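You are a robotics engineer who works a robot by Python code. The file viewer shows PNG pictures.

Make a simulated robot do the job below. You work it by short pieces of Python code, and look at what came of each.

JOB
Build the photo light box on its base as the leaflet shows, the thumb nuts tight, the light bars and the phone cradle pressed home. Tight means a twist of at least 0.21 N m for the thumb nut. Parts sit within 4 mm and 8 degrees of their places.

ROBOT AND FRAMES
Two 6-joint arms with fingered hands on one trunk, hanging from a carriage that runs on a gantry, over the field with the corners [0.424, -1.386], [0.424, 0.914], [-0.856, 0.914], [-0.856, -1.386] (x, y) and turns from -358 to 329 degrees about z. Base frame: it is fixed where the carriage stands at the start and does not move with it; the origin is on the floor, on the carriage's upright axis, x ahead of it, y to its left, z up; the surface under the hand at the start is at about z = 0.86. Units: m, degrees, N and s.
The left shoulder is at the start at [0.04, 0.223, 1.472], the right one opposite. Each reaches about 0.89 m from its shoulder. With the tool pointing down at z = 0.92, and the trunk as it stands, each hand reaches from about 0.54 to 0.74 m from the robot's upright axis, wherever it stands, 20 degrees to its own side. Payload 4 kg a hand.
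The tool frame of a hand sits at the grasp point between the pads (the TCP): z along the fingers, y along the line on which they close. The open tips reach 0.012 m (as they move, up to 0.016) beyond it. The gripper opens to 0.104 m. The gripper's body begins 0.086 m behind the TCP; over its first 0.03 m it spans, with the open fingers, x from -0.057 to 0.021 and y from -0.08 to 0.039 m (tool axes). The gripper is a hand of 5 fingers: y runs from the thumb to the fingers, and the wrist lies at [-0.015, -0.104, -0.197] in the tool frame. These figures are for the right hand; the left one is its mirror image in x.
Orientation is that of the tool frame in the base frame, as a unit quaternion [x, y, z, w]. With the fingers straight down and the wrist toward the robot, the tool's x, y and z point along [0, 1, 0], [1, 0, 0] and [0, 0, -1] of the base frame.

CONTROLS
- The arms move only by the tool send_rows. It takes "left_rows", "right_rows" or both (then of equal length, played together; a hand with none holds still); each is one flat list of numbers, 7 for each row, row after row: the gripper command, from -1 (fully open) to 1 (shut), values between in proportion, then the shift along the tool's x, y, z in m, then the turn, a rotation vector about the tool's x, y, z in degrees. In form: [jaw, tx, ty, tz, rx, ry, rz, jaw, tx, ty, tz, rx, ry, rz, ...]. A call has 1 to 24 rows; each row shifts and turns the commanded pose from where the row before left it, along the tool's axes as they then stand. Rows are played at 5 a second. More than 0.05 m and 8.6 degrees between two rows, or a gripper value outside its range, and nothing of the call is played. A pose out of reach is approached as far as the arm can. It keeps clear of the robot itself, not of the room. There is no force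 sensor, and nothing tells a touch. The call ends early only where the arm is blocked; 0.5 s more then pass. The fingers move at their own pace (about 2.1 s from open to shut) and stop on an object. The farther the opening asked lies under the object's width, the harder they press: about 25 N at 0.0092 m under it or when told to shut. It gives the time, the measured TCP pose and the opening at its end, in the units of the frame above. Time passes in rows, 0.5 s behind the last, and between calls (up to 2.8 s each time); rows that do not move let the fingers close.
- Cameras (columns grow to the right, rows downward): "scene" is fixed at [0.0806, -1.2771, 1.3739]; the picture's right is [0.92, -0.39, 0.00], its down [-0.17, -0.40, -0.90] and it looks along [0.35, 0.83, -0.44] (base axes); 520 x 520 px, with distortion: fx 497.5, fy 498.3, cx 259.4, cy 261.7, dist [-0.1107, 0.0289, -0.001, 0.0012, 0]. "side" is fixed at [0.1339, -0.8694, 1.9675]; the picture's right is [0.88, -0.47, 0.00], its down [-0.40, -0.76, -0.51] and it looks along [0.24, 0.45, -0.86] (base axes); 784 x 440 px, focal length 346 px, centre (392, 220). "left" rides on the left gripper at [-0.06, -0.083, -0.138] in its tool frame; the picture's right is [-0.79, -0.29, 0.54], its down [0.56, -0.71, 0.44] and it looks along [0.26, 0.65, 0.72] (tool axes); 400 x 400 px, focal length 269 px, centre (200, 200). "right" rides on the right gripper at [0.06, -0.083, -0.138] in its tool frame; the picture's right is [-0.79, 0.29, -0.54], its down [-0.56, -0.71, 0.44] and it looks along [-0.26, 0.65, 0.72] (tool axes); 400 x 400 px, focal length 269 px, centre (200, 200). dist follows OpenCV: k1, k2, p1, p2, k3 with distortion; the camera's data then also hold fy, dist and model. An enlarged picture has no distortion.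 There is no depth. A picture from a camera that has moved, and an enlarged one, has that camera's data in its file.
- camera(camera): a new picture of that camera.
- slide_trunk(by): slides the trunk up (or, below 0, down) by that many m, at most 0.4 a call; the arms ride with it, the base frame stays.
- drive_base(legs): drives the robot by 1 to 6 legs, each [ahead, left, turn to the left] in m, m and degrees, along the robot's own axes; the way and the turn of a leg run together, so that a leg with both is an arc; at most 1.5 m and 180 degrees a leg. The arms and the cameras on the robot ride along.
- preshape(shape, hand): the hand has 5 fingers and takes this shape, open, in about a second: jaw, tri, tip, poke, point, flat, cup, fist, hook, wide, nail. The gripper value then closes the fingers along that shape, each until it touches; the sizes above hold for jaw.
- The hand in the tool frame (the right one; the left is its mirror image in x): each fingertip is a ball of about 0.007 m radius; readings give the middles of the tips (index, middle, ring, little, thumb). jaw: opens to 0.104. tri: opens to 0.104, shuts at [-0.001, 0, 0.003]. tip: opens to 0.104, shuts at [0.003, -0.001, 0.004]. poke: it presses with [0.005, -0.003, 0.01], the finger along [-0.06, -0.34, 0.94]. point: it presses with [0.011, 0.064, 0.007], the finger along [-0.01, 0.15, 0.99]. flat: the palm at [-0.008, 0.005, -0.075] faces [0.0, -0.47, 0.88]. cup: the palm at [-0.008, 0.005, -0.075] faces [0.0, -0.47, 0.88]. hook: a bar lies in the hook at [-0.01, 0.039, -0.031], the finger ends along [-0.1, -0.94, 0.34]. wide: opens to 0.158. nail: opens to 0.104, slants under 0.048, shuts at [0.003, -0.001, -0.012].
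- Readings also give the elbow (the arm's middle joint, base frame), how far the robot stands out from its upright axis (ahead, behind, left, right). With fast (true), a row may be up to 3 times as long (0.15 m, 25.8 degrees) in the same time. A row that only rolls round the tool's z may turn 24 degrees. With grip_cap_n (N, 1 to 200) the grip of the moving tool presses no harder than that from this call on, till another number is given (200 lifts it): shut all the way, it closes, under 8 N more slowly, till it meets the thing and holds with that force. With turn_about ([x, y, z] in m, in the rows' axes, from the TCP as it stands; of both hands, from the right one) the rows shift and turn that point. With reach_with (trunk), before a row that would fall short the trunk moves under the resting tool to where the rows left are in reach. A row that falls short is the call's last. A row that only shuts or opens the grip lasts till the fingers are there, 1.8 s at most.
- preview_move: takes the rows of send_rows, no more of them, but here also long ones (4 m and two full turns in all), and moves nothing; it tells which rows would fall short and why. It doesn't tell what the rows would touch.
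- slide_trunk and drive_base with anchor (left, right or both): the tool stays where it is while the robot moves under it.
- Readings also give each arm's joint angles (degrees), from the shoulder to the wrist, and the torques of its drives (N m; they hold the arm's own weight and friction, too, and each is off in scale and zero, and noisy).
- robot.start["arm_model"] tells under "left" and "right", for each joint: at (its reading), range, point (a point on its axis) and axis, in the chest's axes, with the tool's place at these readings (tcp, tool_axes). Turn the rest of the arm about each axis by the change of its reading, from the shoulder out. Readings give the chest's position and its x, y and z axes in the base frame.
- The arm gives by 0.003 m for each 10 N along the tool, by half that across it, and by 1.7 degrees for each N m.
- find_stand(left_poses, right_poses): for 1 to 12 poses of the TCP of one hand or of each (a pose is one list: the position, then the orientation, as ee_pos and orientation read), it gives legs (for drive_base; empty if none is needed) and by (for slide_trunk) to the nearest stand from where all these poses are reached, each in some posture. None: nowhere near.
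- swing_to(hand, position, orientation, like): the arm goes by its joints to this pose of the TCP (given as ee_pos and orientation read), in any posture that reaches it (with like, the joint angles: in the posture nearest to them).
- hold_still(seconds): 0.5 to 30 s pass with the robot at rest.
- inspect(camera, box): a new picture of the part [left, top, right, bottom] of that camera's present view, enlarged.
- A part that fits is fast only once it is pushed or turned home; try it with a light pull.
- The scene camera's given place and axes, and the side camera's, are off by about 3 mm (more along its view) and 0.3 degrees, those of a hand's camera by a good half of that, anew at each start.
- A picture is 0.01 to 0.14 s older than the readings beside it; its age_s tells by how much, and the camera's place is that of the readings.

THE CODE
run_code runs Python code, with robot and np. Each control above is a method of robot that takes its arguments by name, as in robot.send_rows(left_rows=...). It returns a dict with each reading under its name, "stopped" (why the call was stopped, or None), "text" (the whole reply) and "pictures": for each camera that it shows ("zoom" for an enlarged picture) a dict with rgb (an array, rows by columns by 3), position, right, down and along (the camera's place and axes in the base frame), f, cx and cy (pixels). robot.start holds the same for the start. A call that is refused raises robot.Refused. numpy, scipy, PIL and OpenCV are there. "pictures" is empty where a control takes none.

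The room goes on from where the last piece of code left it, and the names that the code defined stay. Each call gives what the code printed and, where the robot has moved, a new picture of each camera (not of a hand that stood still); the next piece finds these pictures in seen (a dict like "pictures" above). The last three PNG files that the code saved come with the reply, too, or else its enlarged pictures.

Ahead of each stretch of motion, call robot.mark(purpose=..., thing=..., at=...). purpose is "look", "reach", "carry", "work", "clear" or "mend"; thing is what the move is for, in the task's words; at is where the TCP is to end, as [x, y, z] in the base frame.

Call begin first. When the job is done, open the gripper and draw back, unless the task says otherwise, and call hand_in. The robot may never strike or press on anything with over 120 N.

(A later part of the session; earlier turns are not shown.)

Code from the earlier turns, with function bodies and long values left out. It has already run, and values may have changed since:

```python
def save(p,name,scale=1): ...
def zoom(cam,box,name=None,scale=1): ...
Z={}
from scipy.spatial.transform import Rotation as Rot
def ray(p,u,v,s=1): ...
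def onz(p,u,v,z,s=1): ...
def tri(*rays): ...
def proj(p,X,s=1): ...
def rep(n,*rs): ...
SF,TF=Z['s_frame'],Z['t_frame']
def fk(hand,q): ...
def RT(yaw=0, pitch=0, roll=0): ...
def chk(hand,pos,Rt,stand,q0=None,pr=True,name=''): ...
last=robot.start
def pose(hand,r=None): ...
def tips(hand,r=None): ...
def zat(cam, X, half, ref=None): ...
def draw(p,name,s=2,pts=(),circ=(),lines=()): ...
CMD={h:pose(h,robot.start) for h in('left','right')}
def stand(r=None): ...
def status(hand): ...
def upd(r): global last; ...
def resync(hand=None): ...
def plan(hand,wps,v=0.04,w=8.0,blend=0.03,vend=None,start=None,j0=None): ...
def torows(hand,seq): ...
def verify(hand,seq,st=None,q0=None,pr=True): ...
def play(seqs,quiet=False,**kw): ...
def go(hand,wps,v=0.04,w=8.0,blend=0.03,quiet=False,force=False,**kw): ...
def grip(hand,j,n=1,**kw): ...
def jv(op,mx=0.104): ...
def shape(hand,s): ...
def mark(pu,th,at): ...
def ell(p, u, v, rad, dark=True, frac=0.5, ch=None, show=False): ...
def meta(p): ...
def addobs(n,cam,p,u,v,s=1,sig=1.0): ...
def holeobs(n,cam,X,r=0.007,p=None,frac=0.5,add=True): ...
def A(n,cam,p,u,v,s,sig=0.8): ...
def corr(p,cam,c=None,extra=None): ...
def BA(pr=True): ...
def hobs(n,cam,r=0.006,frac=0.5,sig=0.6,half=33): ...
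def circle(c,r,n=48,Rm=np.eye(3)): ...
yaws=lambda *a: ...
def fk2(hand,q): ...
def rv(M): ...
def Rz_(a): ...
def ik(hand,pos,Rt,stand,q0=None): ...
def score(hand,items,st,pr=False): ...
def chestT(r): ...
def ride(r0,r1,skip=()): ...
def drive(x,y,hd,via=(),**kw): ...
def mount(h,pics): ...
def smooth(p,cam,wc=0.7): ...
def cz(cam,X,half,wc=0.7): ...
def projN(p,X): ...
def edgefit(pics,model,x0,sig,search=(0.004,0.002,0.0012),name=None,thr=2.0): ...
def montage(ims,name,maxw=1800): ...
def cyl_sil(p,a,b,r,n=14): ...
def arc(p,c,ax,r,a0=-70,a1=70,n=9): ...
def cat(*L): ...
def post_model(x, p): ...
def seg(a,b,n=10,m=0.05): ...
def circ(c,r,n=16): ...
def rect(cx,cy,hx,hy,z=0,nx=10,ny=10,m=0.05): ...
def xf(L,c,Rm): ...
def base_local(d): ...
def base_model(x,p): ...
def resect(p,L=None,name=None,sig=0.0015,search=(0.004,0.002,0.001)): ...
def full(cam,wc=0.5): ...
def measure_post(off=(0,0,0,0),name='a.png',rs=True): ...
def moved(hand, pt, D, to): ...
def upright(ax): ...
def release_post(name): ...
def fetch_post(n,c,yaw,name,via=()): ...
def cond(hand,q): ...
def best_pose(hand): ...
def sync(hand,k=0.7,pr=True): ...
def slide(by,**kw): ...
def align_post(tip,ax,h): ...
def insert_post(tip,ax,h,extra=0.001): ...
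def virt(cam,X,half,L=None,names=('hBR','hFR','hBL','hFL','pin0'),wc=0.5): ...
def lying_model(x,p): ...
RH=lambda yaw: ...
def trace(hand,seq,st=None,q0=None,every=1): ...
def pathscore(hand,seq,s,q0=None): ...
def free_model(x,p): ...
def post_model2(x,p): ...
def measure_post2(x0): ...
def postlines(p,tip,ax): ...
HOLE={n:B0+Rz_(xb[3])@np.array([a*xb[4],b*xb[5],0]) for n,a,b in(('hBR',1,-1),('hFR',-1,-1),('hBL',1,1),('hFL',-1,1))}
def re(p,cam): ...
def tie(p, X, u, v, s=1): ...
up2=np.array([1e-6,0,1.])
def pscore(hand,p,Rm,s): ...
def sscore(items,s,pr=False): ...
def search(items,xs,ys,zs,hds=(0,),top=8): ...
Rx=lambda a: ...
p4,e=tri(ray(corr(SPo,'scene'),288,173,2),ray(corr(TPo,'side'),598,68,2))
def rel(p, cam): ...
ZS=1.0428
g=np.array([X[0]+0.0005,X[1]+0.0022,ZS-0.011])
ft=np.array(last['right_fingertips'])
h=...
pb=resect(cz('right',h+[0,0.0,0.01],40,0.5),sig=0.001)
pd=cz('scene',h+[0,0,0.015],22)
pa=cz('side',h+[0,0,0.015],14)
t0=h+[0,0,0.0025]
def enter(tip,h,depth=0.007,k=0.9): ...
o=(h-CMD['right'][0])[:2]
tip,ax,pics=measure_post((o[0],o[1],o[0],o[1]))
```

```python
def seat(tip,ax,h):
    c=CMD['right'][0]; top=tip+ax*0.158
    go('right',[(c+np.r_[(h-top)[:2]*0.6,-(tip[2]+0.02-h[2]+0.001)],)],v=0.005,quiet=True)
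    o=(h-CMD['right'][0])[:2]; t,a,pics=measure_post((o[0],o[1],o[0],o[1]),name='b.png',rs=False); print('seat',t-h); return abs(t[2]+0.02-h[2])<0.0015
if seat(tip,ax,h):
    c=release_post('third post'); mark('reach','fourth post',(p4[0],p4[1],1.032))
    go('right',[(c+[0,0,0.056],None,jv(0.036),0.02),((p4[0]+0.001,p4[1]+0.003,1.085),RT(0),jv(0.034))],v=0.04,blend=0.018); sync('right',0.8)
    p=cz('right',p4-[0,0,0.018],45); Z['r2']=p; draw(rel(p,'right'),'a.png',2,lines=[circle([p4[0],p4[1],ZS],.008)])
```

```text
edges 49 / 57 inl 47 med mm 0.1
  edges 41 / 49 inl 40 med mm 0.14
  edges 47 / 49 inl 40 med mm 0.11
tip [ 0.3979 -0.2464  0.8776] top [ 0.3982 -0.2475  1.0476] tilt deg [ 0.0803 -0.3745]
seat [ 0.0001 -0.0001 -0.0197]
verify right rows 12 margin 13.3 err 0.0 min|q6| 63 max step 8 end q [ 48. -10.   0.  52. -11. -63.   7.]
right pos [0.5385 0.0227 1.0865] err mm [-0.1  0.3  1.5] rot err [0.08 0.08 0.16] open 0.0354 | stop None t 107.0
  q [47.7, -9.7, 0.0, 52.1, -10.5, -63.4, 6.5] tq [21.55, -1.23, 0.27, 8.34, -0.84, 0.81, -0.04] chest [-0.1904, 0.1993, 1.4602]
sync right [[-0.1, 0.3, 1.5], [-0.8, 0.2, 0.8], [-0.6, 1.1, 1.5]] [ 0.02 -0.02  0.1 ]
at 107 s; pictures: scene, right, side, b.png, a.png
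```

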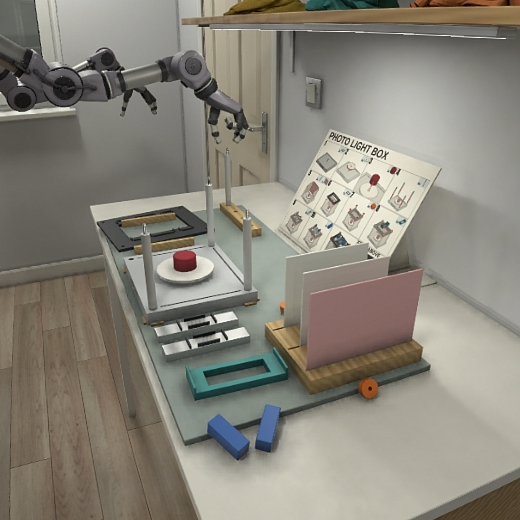

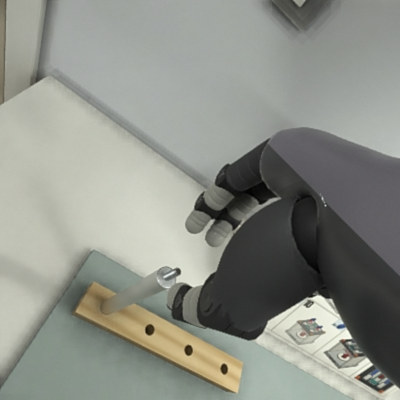

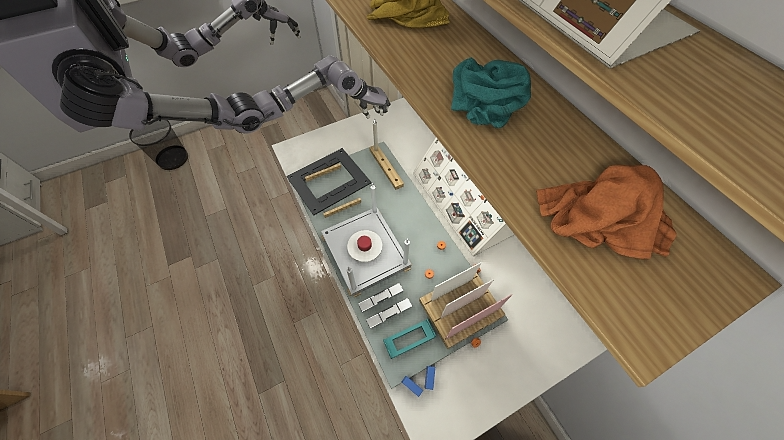

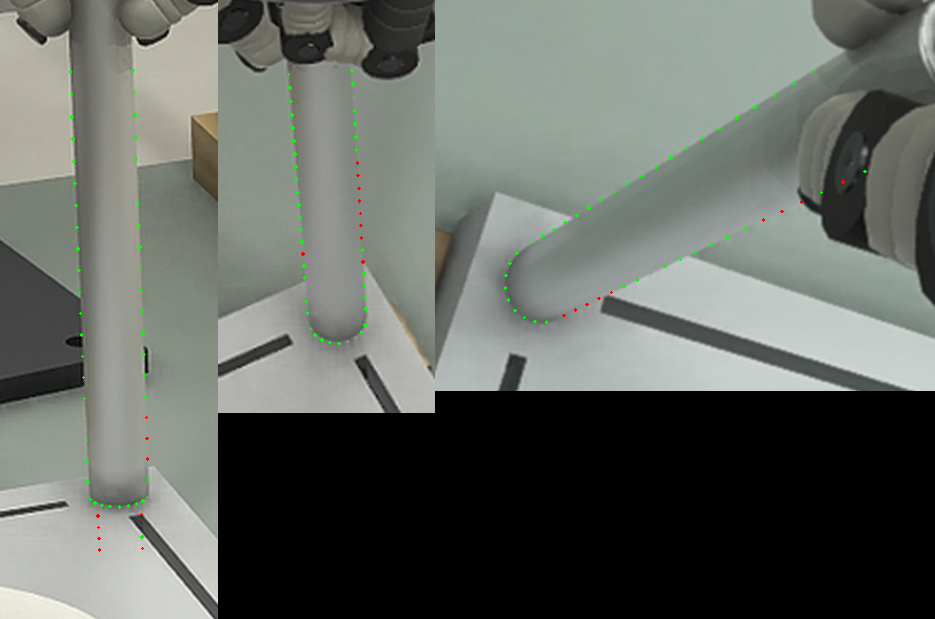

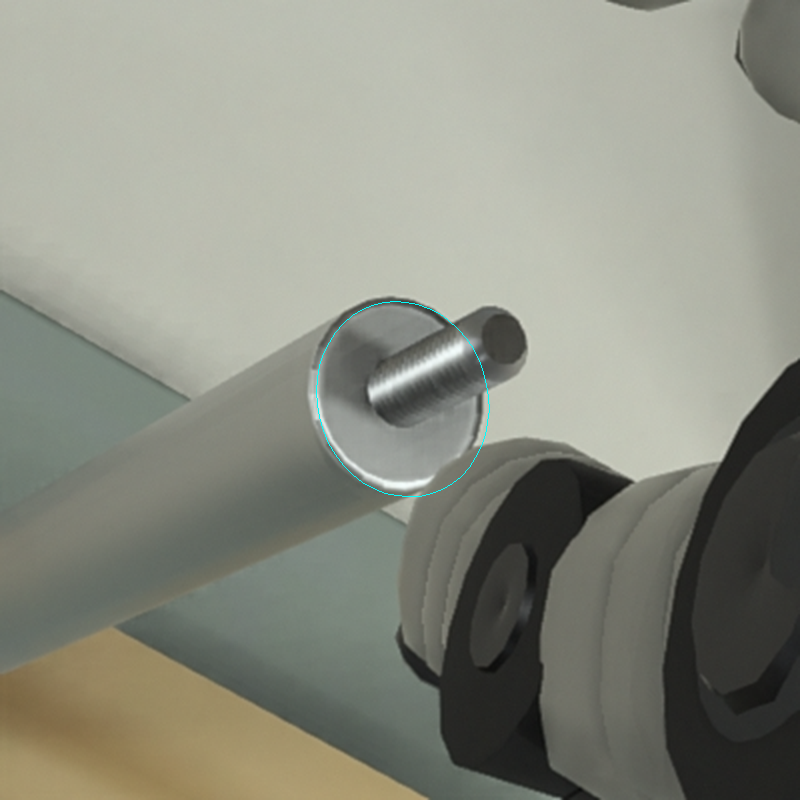

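```python
X=onz(rel(Z['r2'],'right'),397,393.5,ZS,2); print(X)
g=np.array([X[0]+0.0003,X[1]+0.0019,ZS-0.011])
h=HOLE['hFL']
seq=plan('right',[(g+[0,0,0.042],None,None,0.012),((h[0]+0.03,h[1]+0.035,1.076),RT(-40)),((h[0],h[1]+0.002,1.066),RT(-45),None,0.02),((h[0],h[1],1.095),)],blend=0.015,start=(g,RT(0))); ok,_=verify('right',seq); trace('right',seq[-6:],q0=ik('right',seq[-6][0],seq[-6][1],stand())[0])
go('right',[(g+[0,0,0.03],),(g,None,jv(0.028))],v=0.018,quiet=True)
grip('right',jv(0.004),3,grip_cap_n=17); ft=np.array(last['right_fingertips']); print(ft[[0,1,4]])
if ok and abs(ft[0,1]-ft[1,1])<0.004:
    mark('carry','fourth post',[h[0],h[1],1.037])
    go('right',[(g+[0,0,0.042],None,None,0.012),((h[0]+0.03,h[1]+0.035,1.076),RT(-40)),((h[0],h[1]+0.002,1.066),RT(-45),None,0.02)],blend=0.015); sync('right')
    print(np.array(last['right_fingertips'])[[0,1,4]])
    tip,ax,pics=measure_post((-0.002,0.001,0,-0.002)); print(tip-h)
```

```text
[0.5375 0.0202 1.0428]
verify right rows 17 margin 13.6 err 0.0 min|q6| 55 max step 12 end q [-10.  35.   0. 126.   3. -93.  59.]
0 [ 0.288 -0.173  1.076] [  6  10 114 -10 -89  33] e0.00 mg26 c0.35 elb [-0.08 -0.09  1.13] wr [ 0.19 -0.13  1.27]
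1 [ 0.257 -0.196  1.076] [  1  16 118  -7 -90  39] e0.00 mg25 c0.31 elb [-0.12 -0.12  1.13] wr [ 0.17 -0.14  1.27]
2 [ 0.233 -0.217  1.074] [ -4  22 121  -4 -90  47] e0.00 mg23 c0.27 elb [-0.14 -0.15  1.14] wr [ 0.14 -0.16  1.27]
3 [ 0.22  -0.231  1.07 ] [ -7  26 122  -2 -89  52] e0.00 mg22 c0.25 elb [-0.16 -0.18  1.15] wr [ 0.13 -0.17  1.27]
4 [ 0.208 -0.245  1.076] [-10  32 124   1 -90  58] e0.00 mg20 c0.22 elb [-0.17 -0.21  1.17] wr [ 0.12 -0.18  1.27]
5 [ 0.208 -0.246  1.095] [-10  35 126   3 -93  59] e0.00 mg18 c0.19 elb [-0.17 -0.22  1.18] wr [ 0.12 -0.18  1.29]
right pos [0.5384 0.0222 1.0315] err mm [ 0.6  0.1 -0.3] rot err [ 0.07 -0.06  0.08] open 0.0097 | stop None t 110.2
  q [47.4, -9.1, 0.0, 42.4, -10.9, -53.4, 8.1] tq [22.48, -1.42, 0.2, 8.42, -1.0, 0.77, 0.03] chest [-0.1904, 0.1993, 1.4602]
[[ 0.006   0.0109  0.0034]
 [-0.0095  0.0097  0.0045]
 [-0.0007 -0.0115  0.002 ]]
verify right rows 16 margin 13.6 err 0.0 min|q6| 55 max step 12 end q [-11.  31.   0. 123.  -0. -88.  57.]
right pos [ 0.2087 -0.2434  1.0661] err mm [0.6 0.8 0.1] rot err [ 0.04 -0.11 -0.33] open 0.0091 | stop None t 113.9
  q [-10.8, 30.3, 0.0, 122.8, -0.7, -88.3, 57.3] tq [6.82, 7.76, 0.25, 6.74, -1.5, 0.35, -0.03] chest [-0.1904, 0.1994, 1.4602]
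sync right [[0.6, 0.8, 0.1], [-1.1, 0.9, -0.5], [0.7, 1.6, 0.3]] [ 0.02 -0.08 -0.3 ]
[[ 0.0061  0.0099  0.0038]
 [-0.0095  0.0097  0.0045]
 [-0.0007 -0.0115  0.002 ]]
  edges 55 / 292 inl 53 med mm 0.14
  resect shift mm [ 0.8   0.21 -1.12]
  edges 55 / 57 inl 49 med mm 0.14
  edges 43 / 49 inl 41 med mm 0.12
  edges 47 / 49 inl 40 med mm 0.18
tip [ 0.2045 -0.2379  0.9044] top [ 0.2085 -0.2462  1.0744] tilt deg [ 1.3669 -2.7945]
[-0.0036  0.0083  0.0071]
at 114 s; pictures: scene, right, side, b.png, a.png
```

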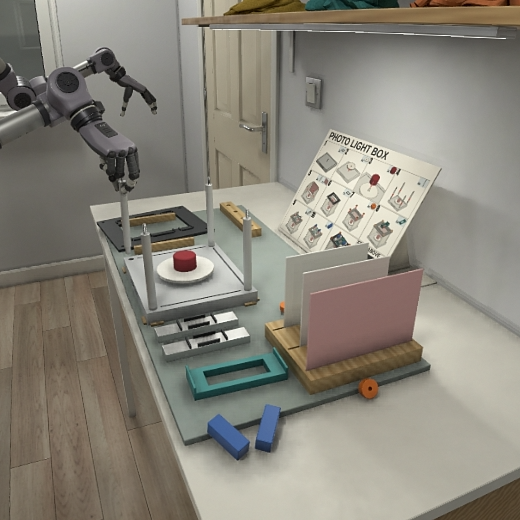

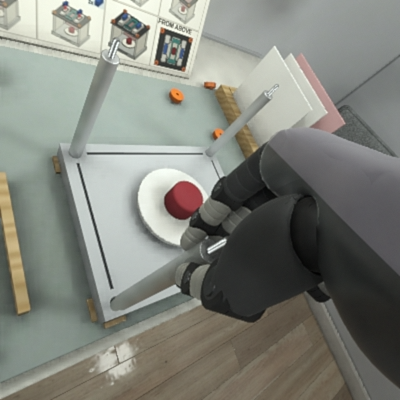

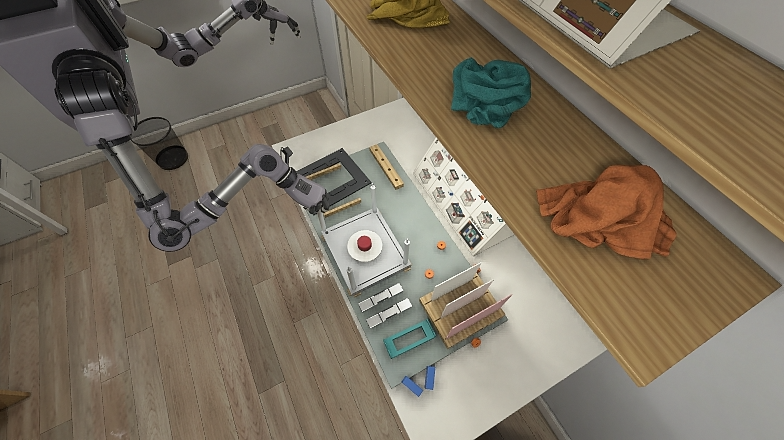

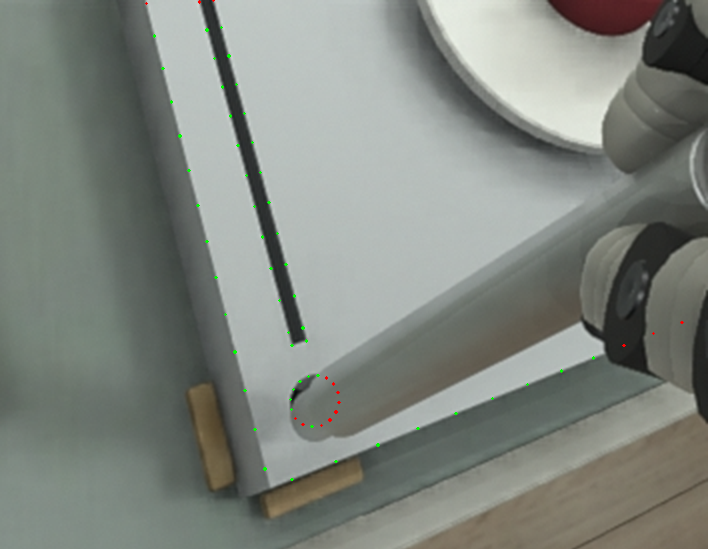

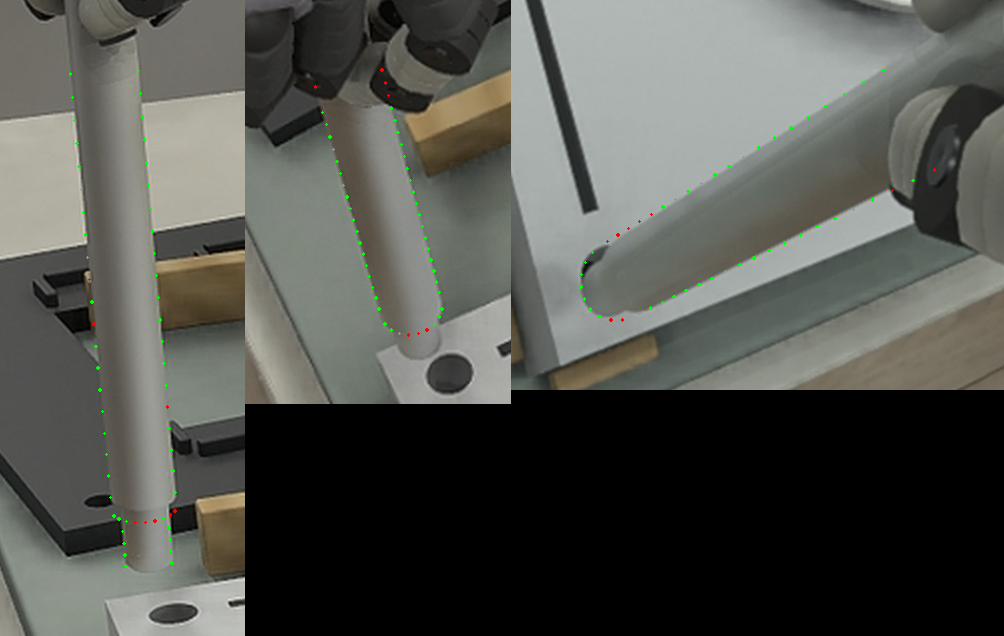

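```python
def measure_post(off=(0,0,0,0),name='a.png',rs=True,dz=-0.139):
    c=CMD['right'][0]; mid=c+[0,0,-0.085]
    pics=[cz('scene',mid,58),cz('side',mid,33),cz('right',c+[0,0,-0.06],85,0.5)]
    if rs:
        f=cz('right',c+[0,0,-0.165],90,0.5); f2=resect(f,sig=0.0008); pics[2]['position']=f2['position']
    x0=np.r_[c[0]+off[0],c[1]+off[1],c[2]+dz,c[0]+off[2],c[1]+off[3]]
    x=edgefit(pics,post_model,x0,[.005,.005,.0007,.003,.003],search=(0.003,0.0015,0.001),name=name)
    a=x[:3]; b=np.array([x[3],x[4],x[2]+0.150]); ax=(b-a)/np.linalg.norm(b-a); tip=a-ax*0.02
    print('tip',tip,'top',b,'tilt deg',np.degrees(ax[:2])); return tip,ax,pics
tip,ax,pics=measure_post((-0.005,0.003,0,-0.002)); print(tip-h)
```

```text
edges 55 / 292 inl 53 med mm 0.13
  resect shift mm [ 0.8  0.4 -0.5]
  edges 52 / 57 inl 47 med mm 0.11
  edges 45 / 49 inl 43 med mm 0.14
  edges 45 / 49 inl 42 med mm 0.2
tip [ 0.2044 -0.239   0.9063] top [ 0.2087 -0.2458  1.0763] tilt deg [ 1.4691 -2.2696]
[-0.0037  0.0071  0.009 ]
at 114 s; pictures: a.png
```

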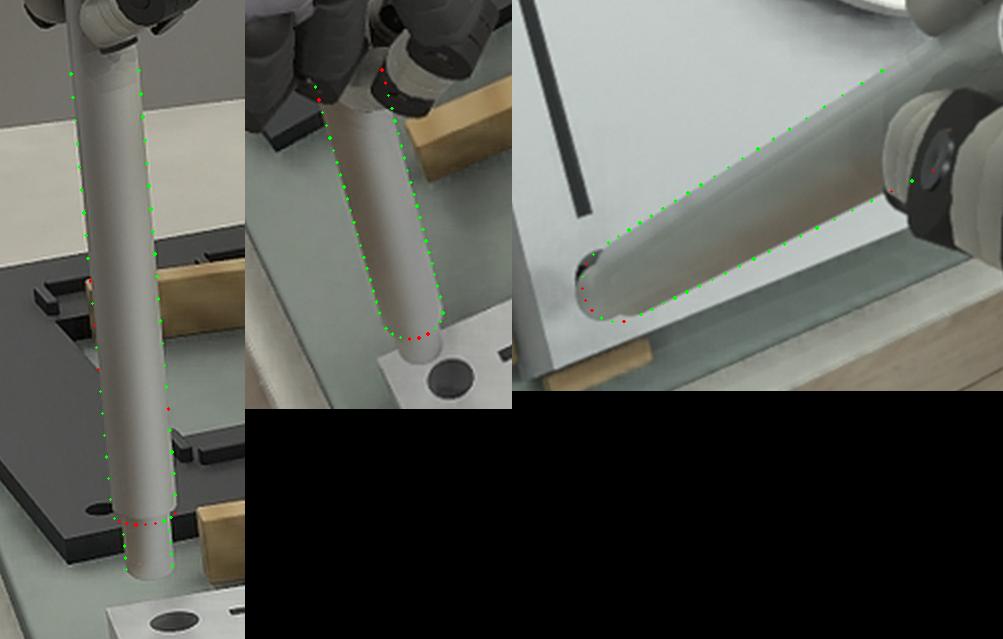

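```python
pb=cz('right',h+[0,0.004,0.02],28,0.5); pb['position']=pics[2]['position']; pd=cz('scene',h+[0,0,0.02],20); pa=cz('side',h+[0,0,0.02],12)
montage([draw(pd,None,1.2,pts=[tip+ax*.002,tip+ax*.02]),draw(pb,None,1.6,pts=[h,tip+ax*.002,tip+ax*.02])],'a.png'); draw(pa,'b.png',1.5,pts=[h,tip+ax*.002,tip+ax*.02])
```

```text
at 114 s; pictures: a.png, b.png
```

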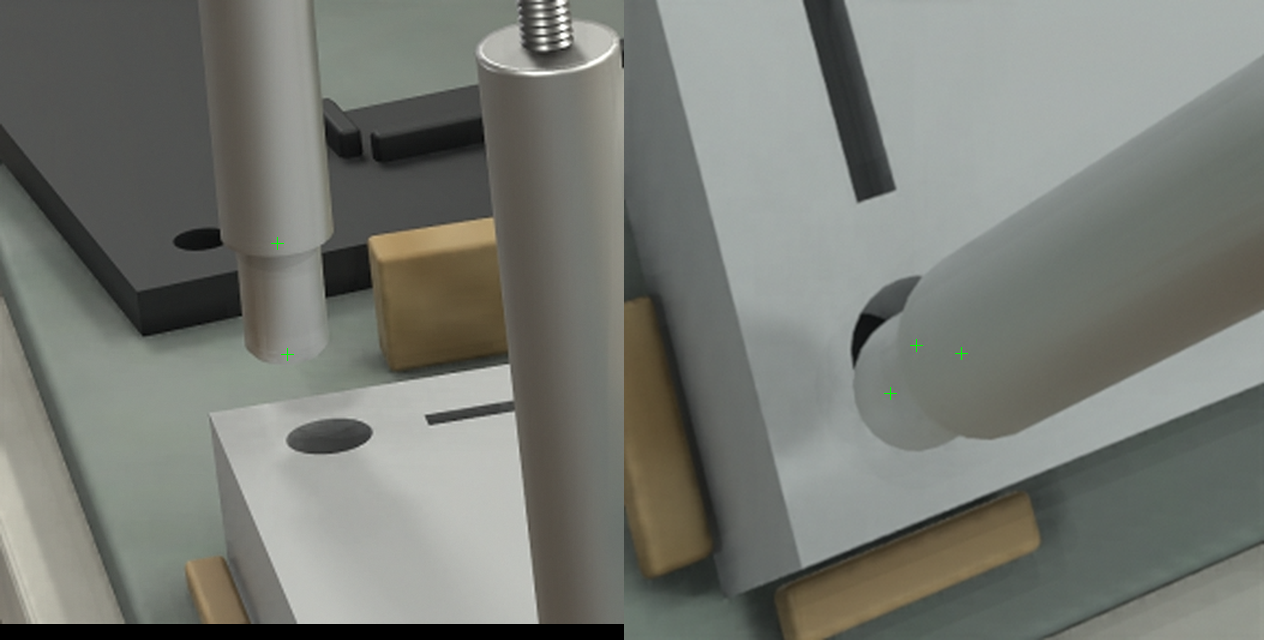

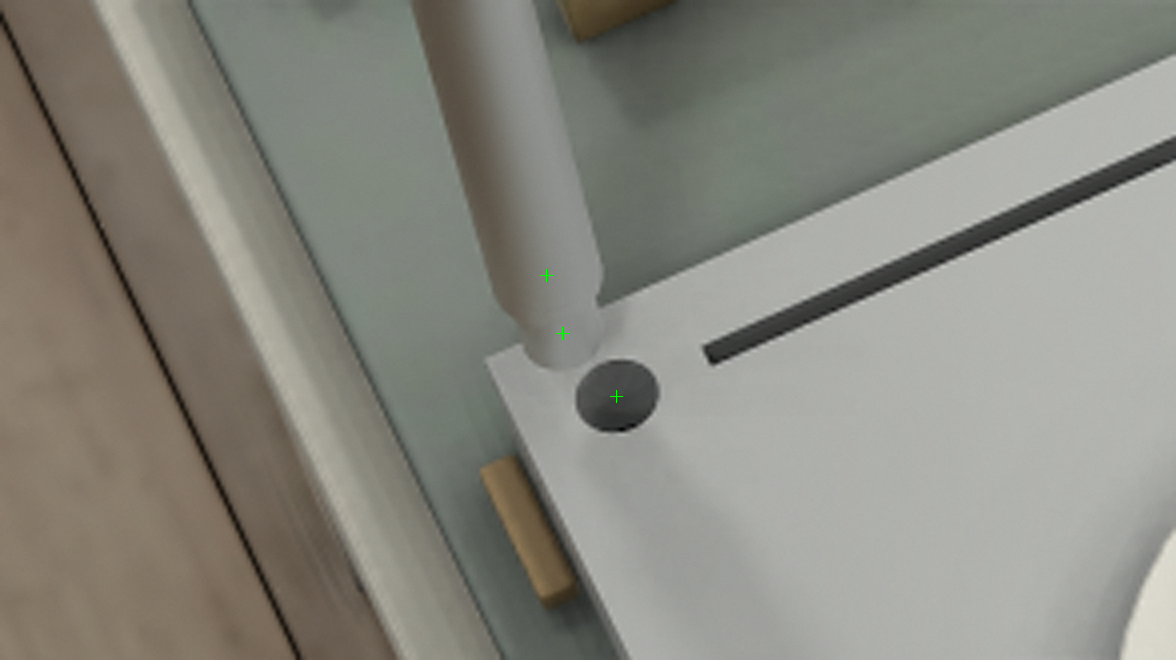

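```python
sh,e=tri(ray(pd,277,236,1.2),ray(pb,361,350,1.6),ray(pa,548,275,1.5)); t2,e2=tri(ray(pd,286,341,1.2),ray(pb,293,382,1.6),ray(pa,562,333,1.5)); print(sh,e,t2,e2)
top=tip+ax*0.17+[0,0,0.001]; ax=(top-t2)/np.linalg.norm(top-t2); tip=sh-ax*0.02; tip[:2]=(t2-ax*0.003)[:2]; print(tip-h,np.degrees(ax[:2]))
p1,R1_=moved('right',tip,upright(ax),h+[0,0,0.002]); go('right',[(p1,R1_)],v=0.004,w=2.5)
def tipviews(h,t0):
    pb=resect(cz('right',h+[0,0.0,0.01],45,0.5),sig=0.001); pd=cz('scene',h+[0,0,0.015],20); pa=cz('side',h+[0,0,0.015],12)
    montage([draw(pd,None,1.2,lines=postlines(pd,t0,up2)),draw(pb,None,1.6,lines=postlines(pb,t0,up2)+[circle(h,.006)])],'c.png'); draw(pa,'b.png',1.3,lines=postlines(pa,t0,up2)); return pd,pb,pa
o=(h-p1)[:2]; tip,ax,pics=measure_post((o[0],o[1],o[0],o[1]),dz=h[2]+0.022-p1[2]); print(tip-h)
pd,pb,pa=tipviews(h,h+[0,0,0.002])
```

```text
[ 0.2047 -0.2411  0.9281] [0.0001, 0.0002, 0.0002] [ 0.2043 -0.2407  0.9112] [0.0001, 0.0002, 0.0002]
[-0.0039  0.0055  0.0108] [ 1.5383 -1.7395]
verify right rows 4 margin 21.5 err 0.0 min|q6| 85 max step 1 end q [-12.  28.   0. 122.  -5. -85.  57.]
right pos [ 0.2083 -0.2429  1.056 ] err mm [ 0.5  1.2 -1.2] rot err [ 0.29  0.26 -0.13] open 0.0091 | stop None t 115.1
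  q [-11.8, 28.3, 0.0, 121.6, -4.3, -85.1, 56.8] tq [6.55, 7.57, 0.24, 7.11, -1.56, 0.55, -0.02] chest [-0.1904, 0.1995, 1.4602]
  edges 58 / 292 inl 55 med mm 0.17
  resect shift mm [ 0.68  0.91 -3.47]
  edges 57 / 57 inl 53 med mm 0.11
  edges 47 / 49 inl 43 med mm 0.1
  edges 49 / 49 inl 46 med mm 0.14
tip [ 0.208  -0.2447  0.8991] top [ 0.2084 -0.2473  1.0691] tilt deg [ 0.1475 -0.8823]
[-0.0001  0.0015  0.0018]
  edges 36 / 292 inl 31 med mm 0.04
  resect shift mm [ 0.62  1.21 -2.76]
at 115 s; pictures: scene, right, side, a.png, c.png, b.png
```

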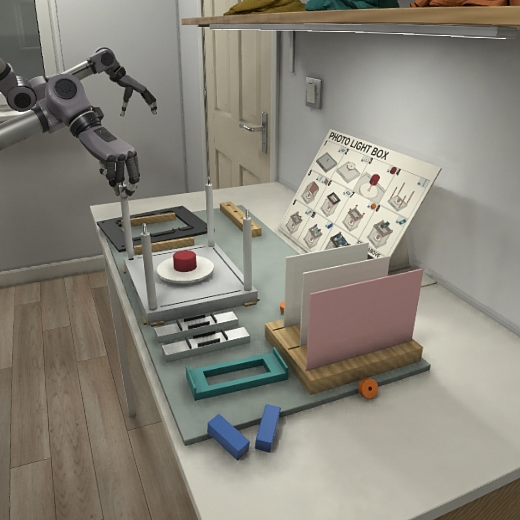

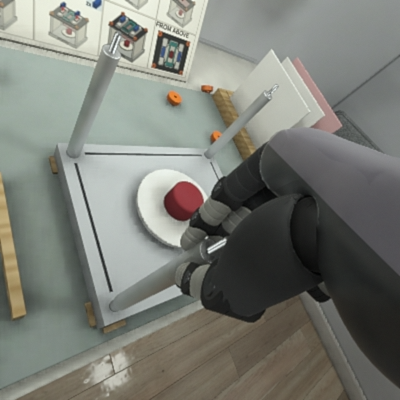

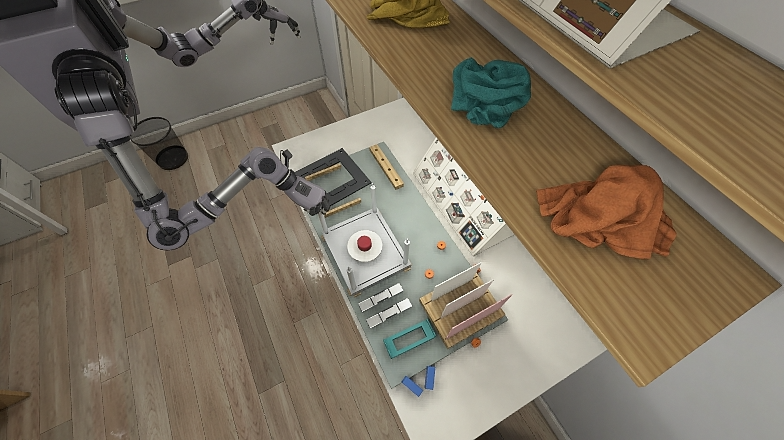

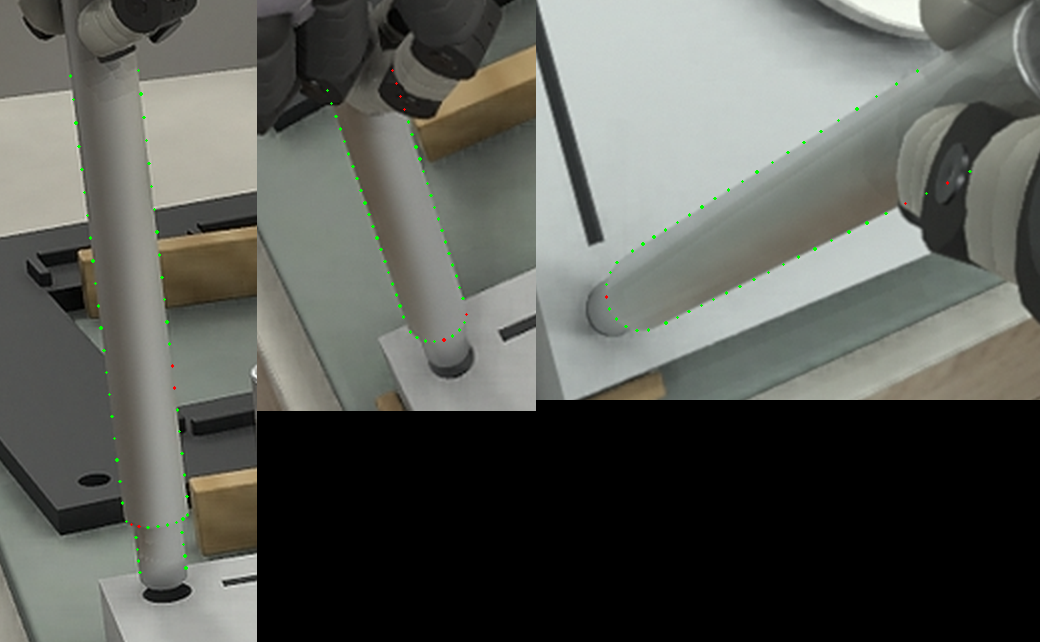

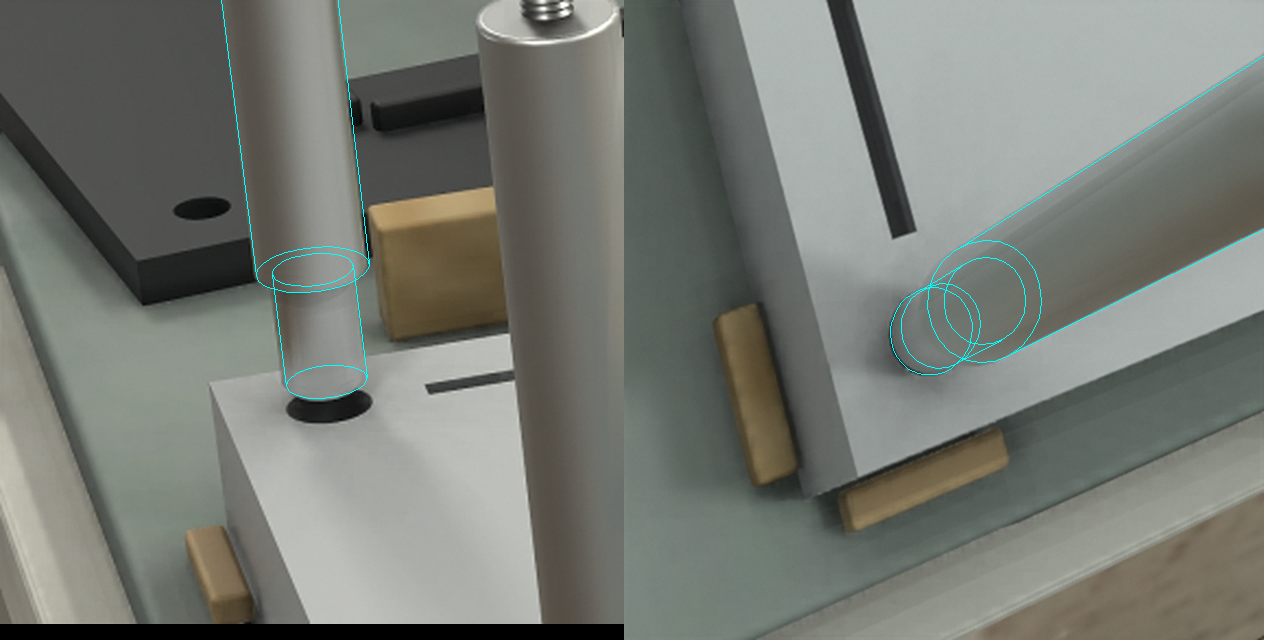

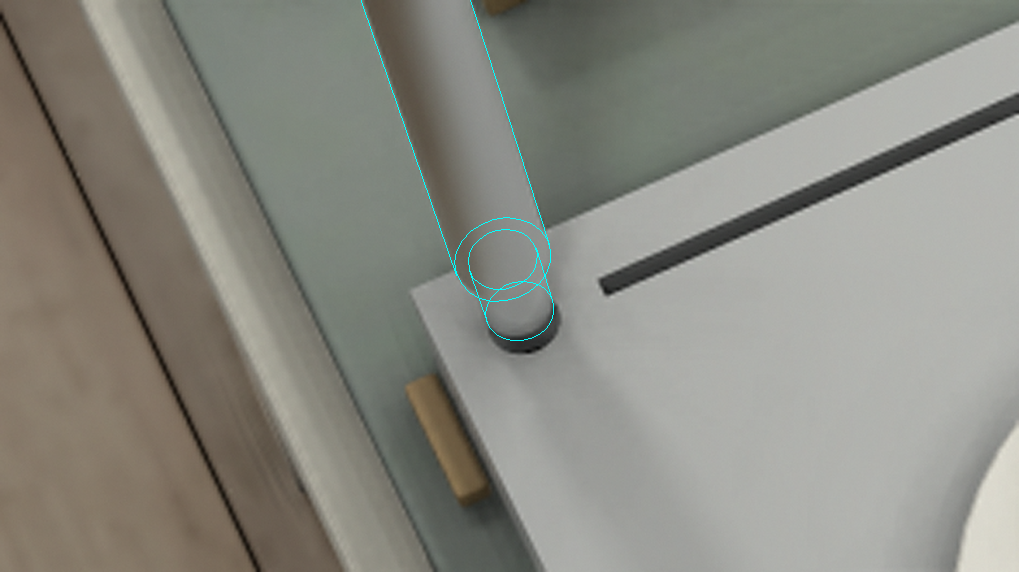

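```python
enter(tip,h,k=0.8)
o=(h-CMD['right'][0])[:2]; tip,ax,pics=measure_post((o[0],o[1],o[0],o[1]),dz=-0.136); print(tip-h)
if tip[2]-h[2]<-0.004 and np.linalg.norm((tip-h)[:2])<0.001:
    c=CMD['right'][0]; top=tip+ax*0.158
    go('right',[(c+np.r_[(h-top)[:2]*0.6,-(tip[2]+0.02-h[2]+0.001)],)],v=0.005)
    pd,pb,pa=tipviews(h,h+[0,0,-0.02])
```

```text
verify right rows 4 margin 22.5 err 0.0 min|q6| 83 max step 1 end q [-12.  27.   0. 120.  -5. -83.  57.]
right pos [ 0.2079 -0.2456  1.0491] err mm [ 0.  -0.3  0.6] rot err [ 0.34  0.15 -0.12] open 0.0091 | stop None t 116.3
  q [-12.3, 27.8, 0.0, 120.4, -4.9, -83.5, 56.8] tq [5.6, 7.41, 0.26, 7.14, -1.52, 0.54, 0.01] chest [-0.1904, 0.1993, 1.4602]
  edges 55 / 292 inl 52 med mm 0.11
  resect shift mm [ 0.29  1.1  -0.6 ]
  edges 57 / 57 inl 56 med mm 0.1
  edges 47 / 49 inl 43 med mm 0.1
  edges 49 / 49 inl 45 med mm 0.1
tip [ 0.2079 -0.2462  0.8909] top [ 0.2083 -0.2475  1.0609] tilt deg [ 0.1156 -0.4341]
[-0.0001 -0.     -0.0064]
verify right rows 4 margin 24.1 err 0.0 min|q6| 81 max step 1 end q [-13.  26.   0. 118.  -7. -81.  56.]
right pos [ 0.2086 -0.2434  1.0351] err mm [0.8 1.2 1.2] rot err [ 0.34  0.15 -0.12] open 0.0091 | stop None t 117.4
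  q [-12.5, 26.0, 0.0, 118.4, -6.4, -81.2, 56.3] tq [5.04, 6.92, 0.23, 6.36, -1.11, 0.27, -0.05] chest [-0.1902, 0.1993, 1.4603]
  edges 30 / 292 inl 25 med mm 0.04
  resect shift mm [ 1.19  0.7  -0.43]
at 117 s; pictures: scene, right, side, a.png, c.png, b.png
```

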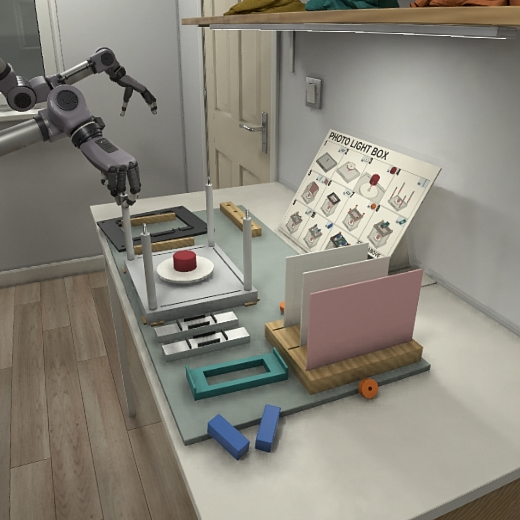

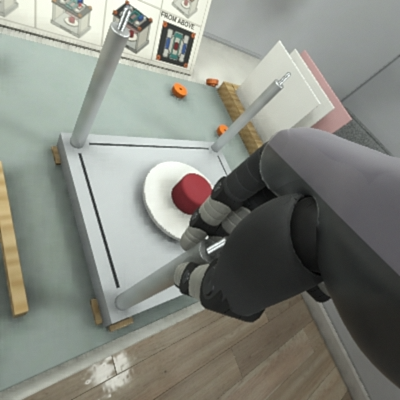

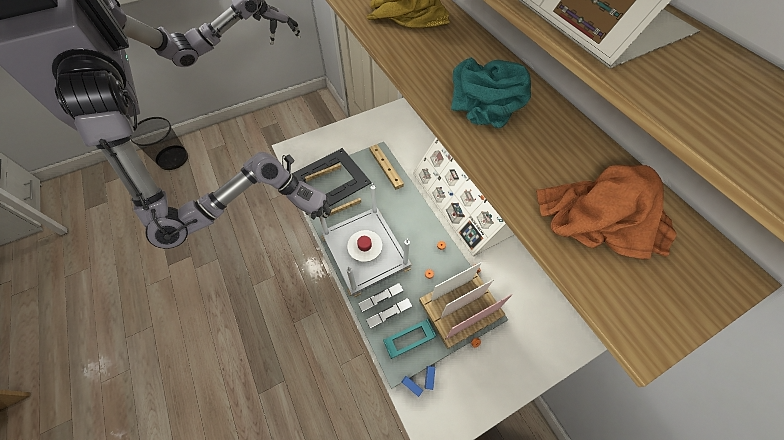

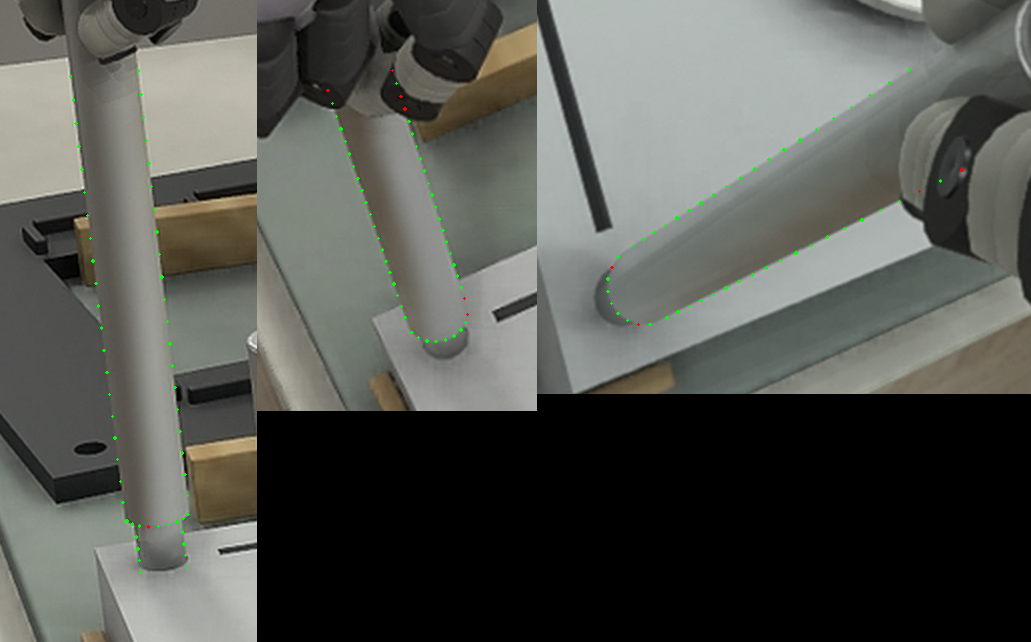

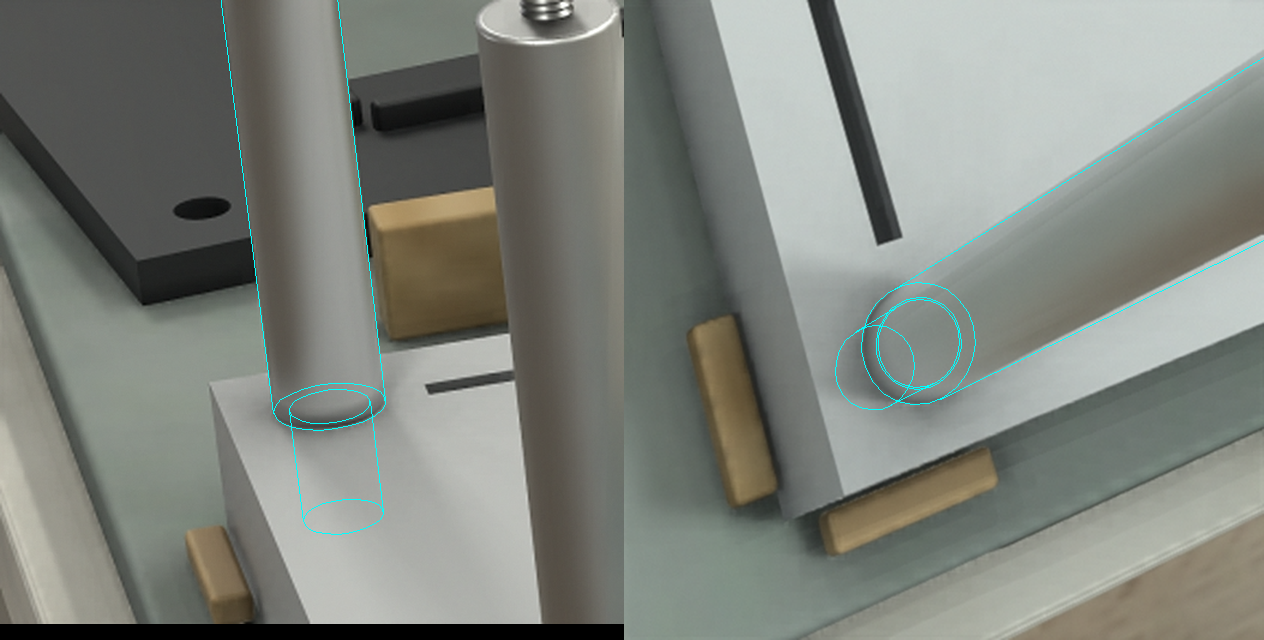

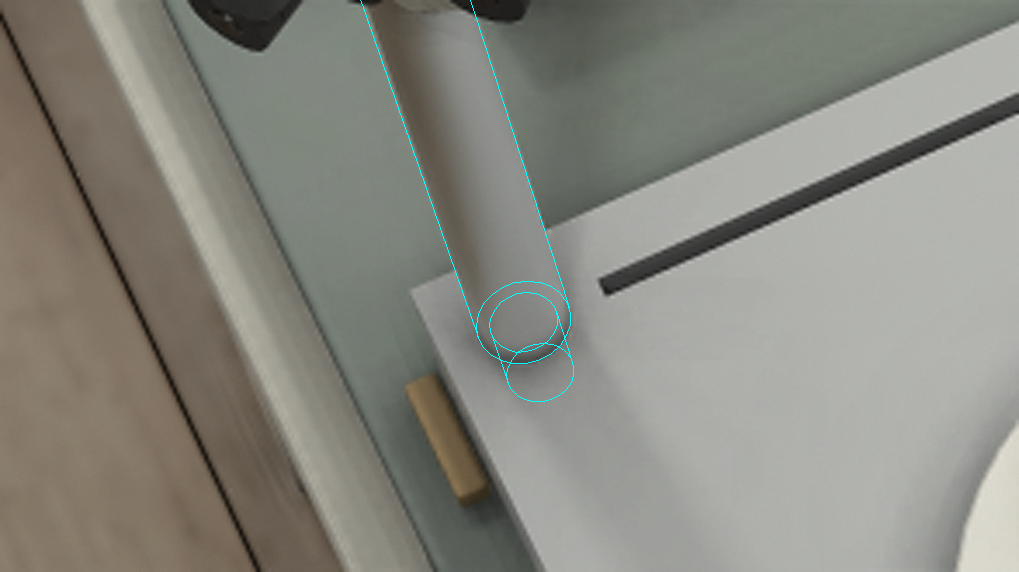

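```python
def box_edges(p,c,Rm,half,n=12,m=0.06,skip=()):
    """edges of a box that face the camera; skip: tags like 'x-z-'"""
    L=[]; half=np.array(half,float); loc=Rm.T@(p['position']-c)
    for a in range(3):
        i,j=[k for k in range(3) if k!=a]
        for si in(-1,1):
            for sj in(-1,1):
                tag='xyz'[i]+'-+'[si>0]+'xyz'[j]+'-+'[sj>0]
                if any(s in tag for s in skip): continue
                if loc[i]*si>half[i] or loc[j]*sj>half[j]:
                    e0=np.zeros(3);e0[i]=si*half[i];e0[j]=sj*half[j];e1=e0.copy();e0[a]=-half[a];e1[a]=half[a]
                    if half[a]>0.003: L.append(seg(e0,e1,max(3,int(n*half[a]/0.06)),m))
    return xf(cat(*L),c,Rm)
def rotd(v): return Rot.from_rotvec(np.radians(v)).as_matrix()
PAN={}
picsP=[cz('scene',(0.42,-0.69,0.97),75),cz('scene',(0.54,-0.69,0.97),75),cz('side',(0.48,-0.69,0.96),40)]
for n,y,hw in(('w1',-0.630,0.0795),('w2',-0.690,0.0795),('pk',-0.749,0.0995)):
    vis={}
    def mdl(x,p):
        Rm=rotd(x[3:6]); c=x[:3]-Rm@[0,0,0.066]
        return box_edges(dict(position=p['position']),c,Rm,[x[6],x[7],0.066],skip=('z-',))
    x=edgefit(picsP,mdl,[0.4825,y,1.033,0,0,0,hw,0.0015],[.003,.003,.003,1,1,1,.002,.0005],search=(0.002,0.0012,0.0008),name='a.png' if n=='w1' else None); PAN[n]=x; print(n,x)
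def frame_local(d):
    ox,oy,hx,hy,ix,iy,hr=d
    return cat(rect(0,0,ox,oy,0,20,20,.03),rect(0,0,ix,iy,0,12,12,.05),*[circ((a*hx,b*hy,0),hr,12) for a in(-1,1) for b in(-1,1)])
picsF=[corr(SF,'scene'),corr(TF,'side'),cz('side',(0.32,-0.02,0.88),36)]
print(onz(picsF[1],402,411,0.879,2),onz(picsF[1],784,216,0.879,2),onz(picsF[1],934,398,0.879,2),onz(picsF[1],547,607,0.879,2))
xF=edgefit(picsF,lambda x,p:xf(frame_local(x[6:]),x[:3],rotd(x[3:6])),[0.3208,-0.0175,0.8795,0,0,7.5,0.13,0.11,0.115,0.095,0.086,0.056,0.0045],[.003,.003,.002,.5,.5,1]+[.002]*4+[.005,.005,.001],search=(0.003,0.002,0.001),name='b.png',thr=1.5); print(xF)
```

```text
Traceback (most recent call last):
  File "code72", line 23, in <module>
    x=edgefit(picsP,mdl,[0.4825,y,1.033,0,0,0,hw,0.0015],[.003,.003,.003,1,1,1,.002,.0005],search=(0.002,0.0012,0.0008),name='a.png' if n=='w1' else None); PAN[n]=x; print(n,x)
  File "code31", line 35, in edgefit
    s_=least_squares(res,x,loss='cauchy',f_scale=max(1,sr/0.0012),x_scale=sig); x=s_.x
  File "code31", line 33, in res
    e,n,ok,sc=d; r.append((((projN(p,model(x,p)[0])-e)*n).sum(1)/sc/0.00025)[ok])
                             ~~~~~~~~~~~~~~~~~~~~~~^~
ValueError: operands could not be broadcast together with shapes (77,2) (69,2)
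at 117 s; pictures: 371_zoom.png, 372_zoom.png, 373_zoom.png
```

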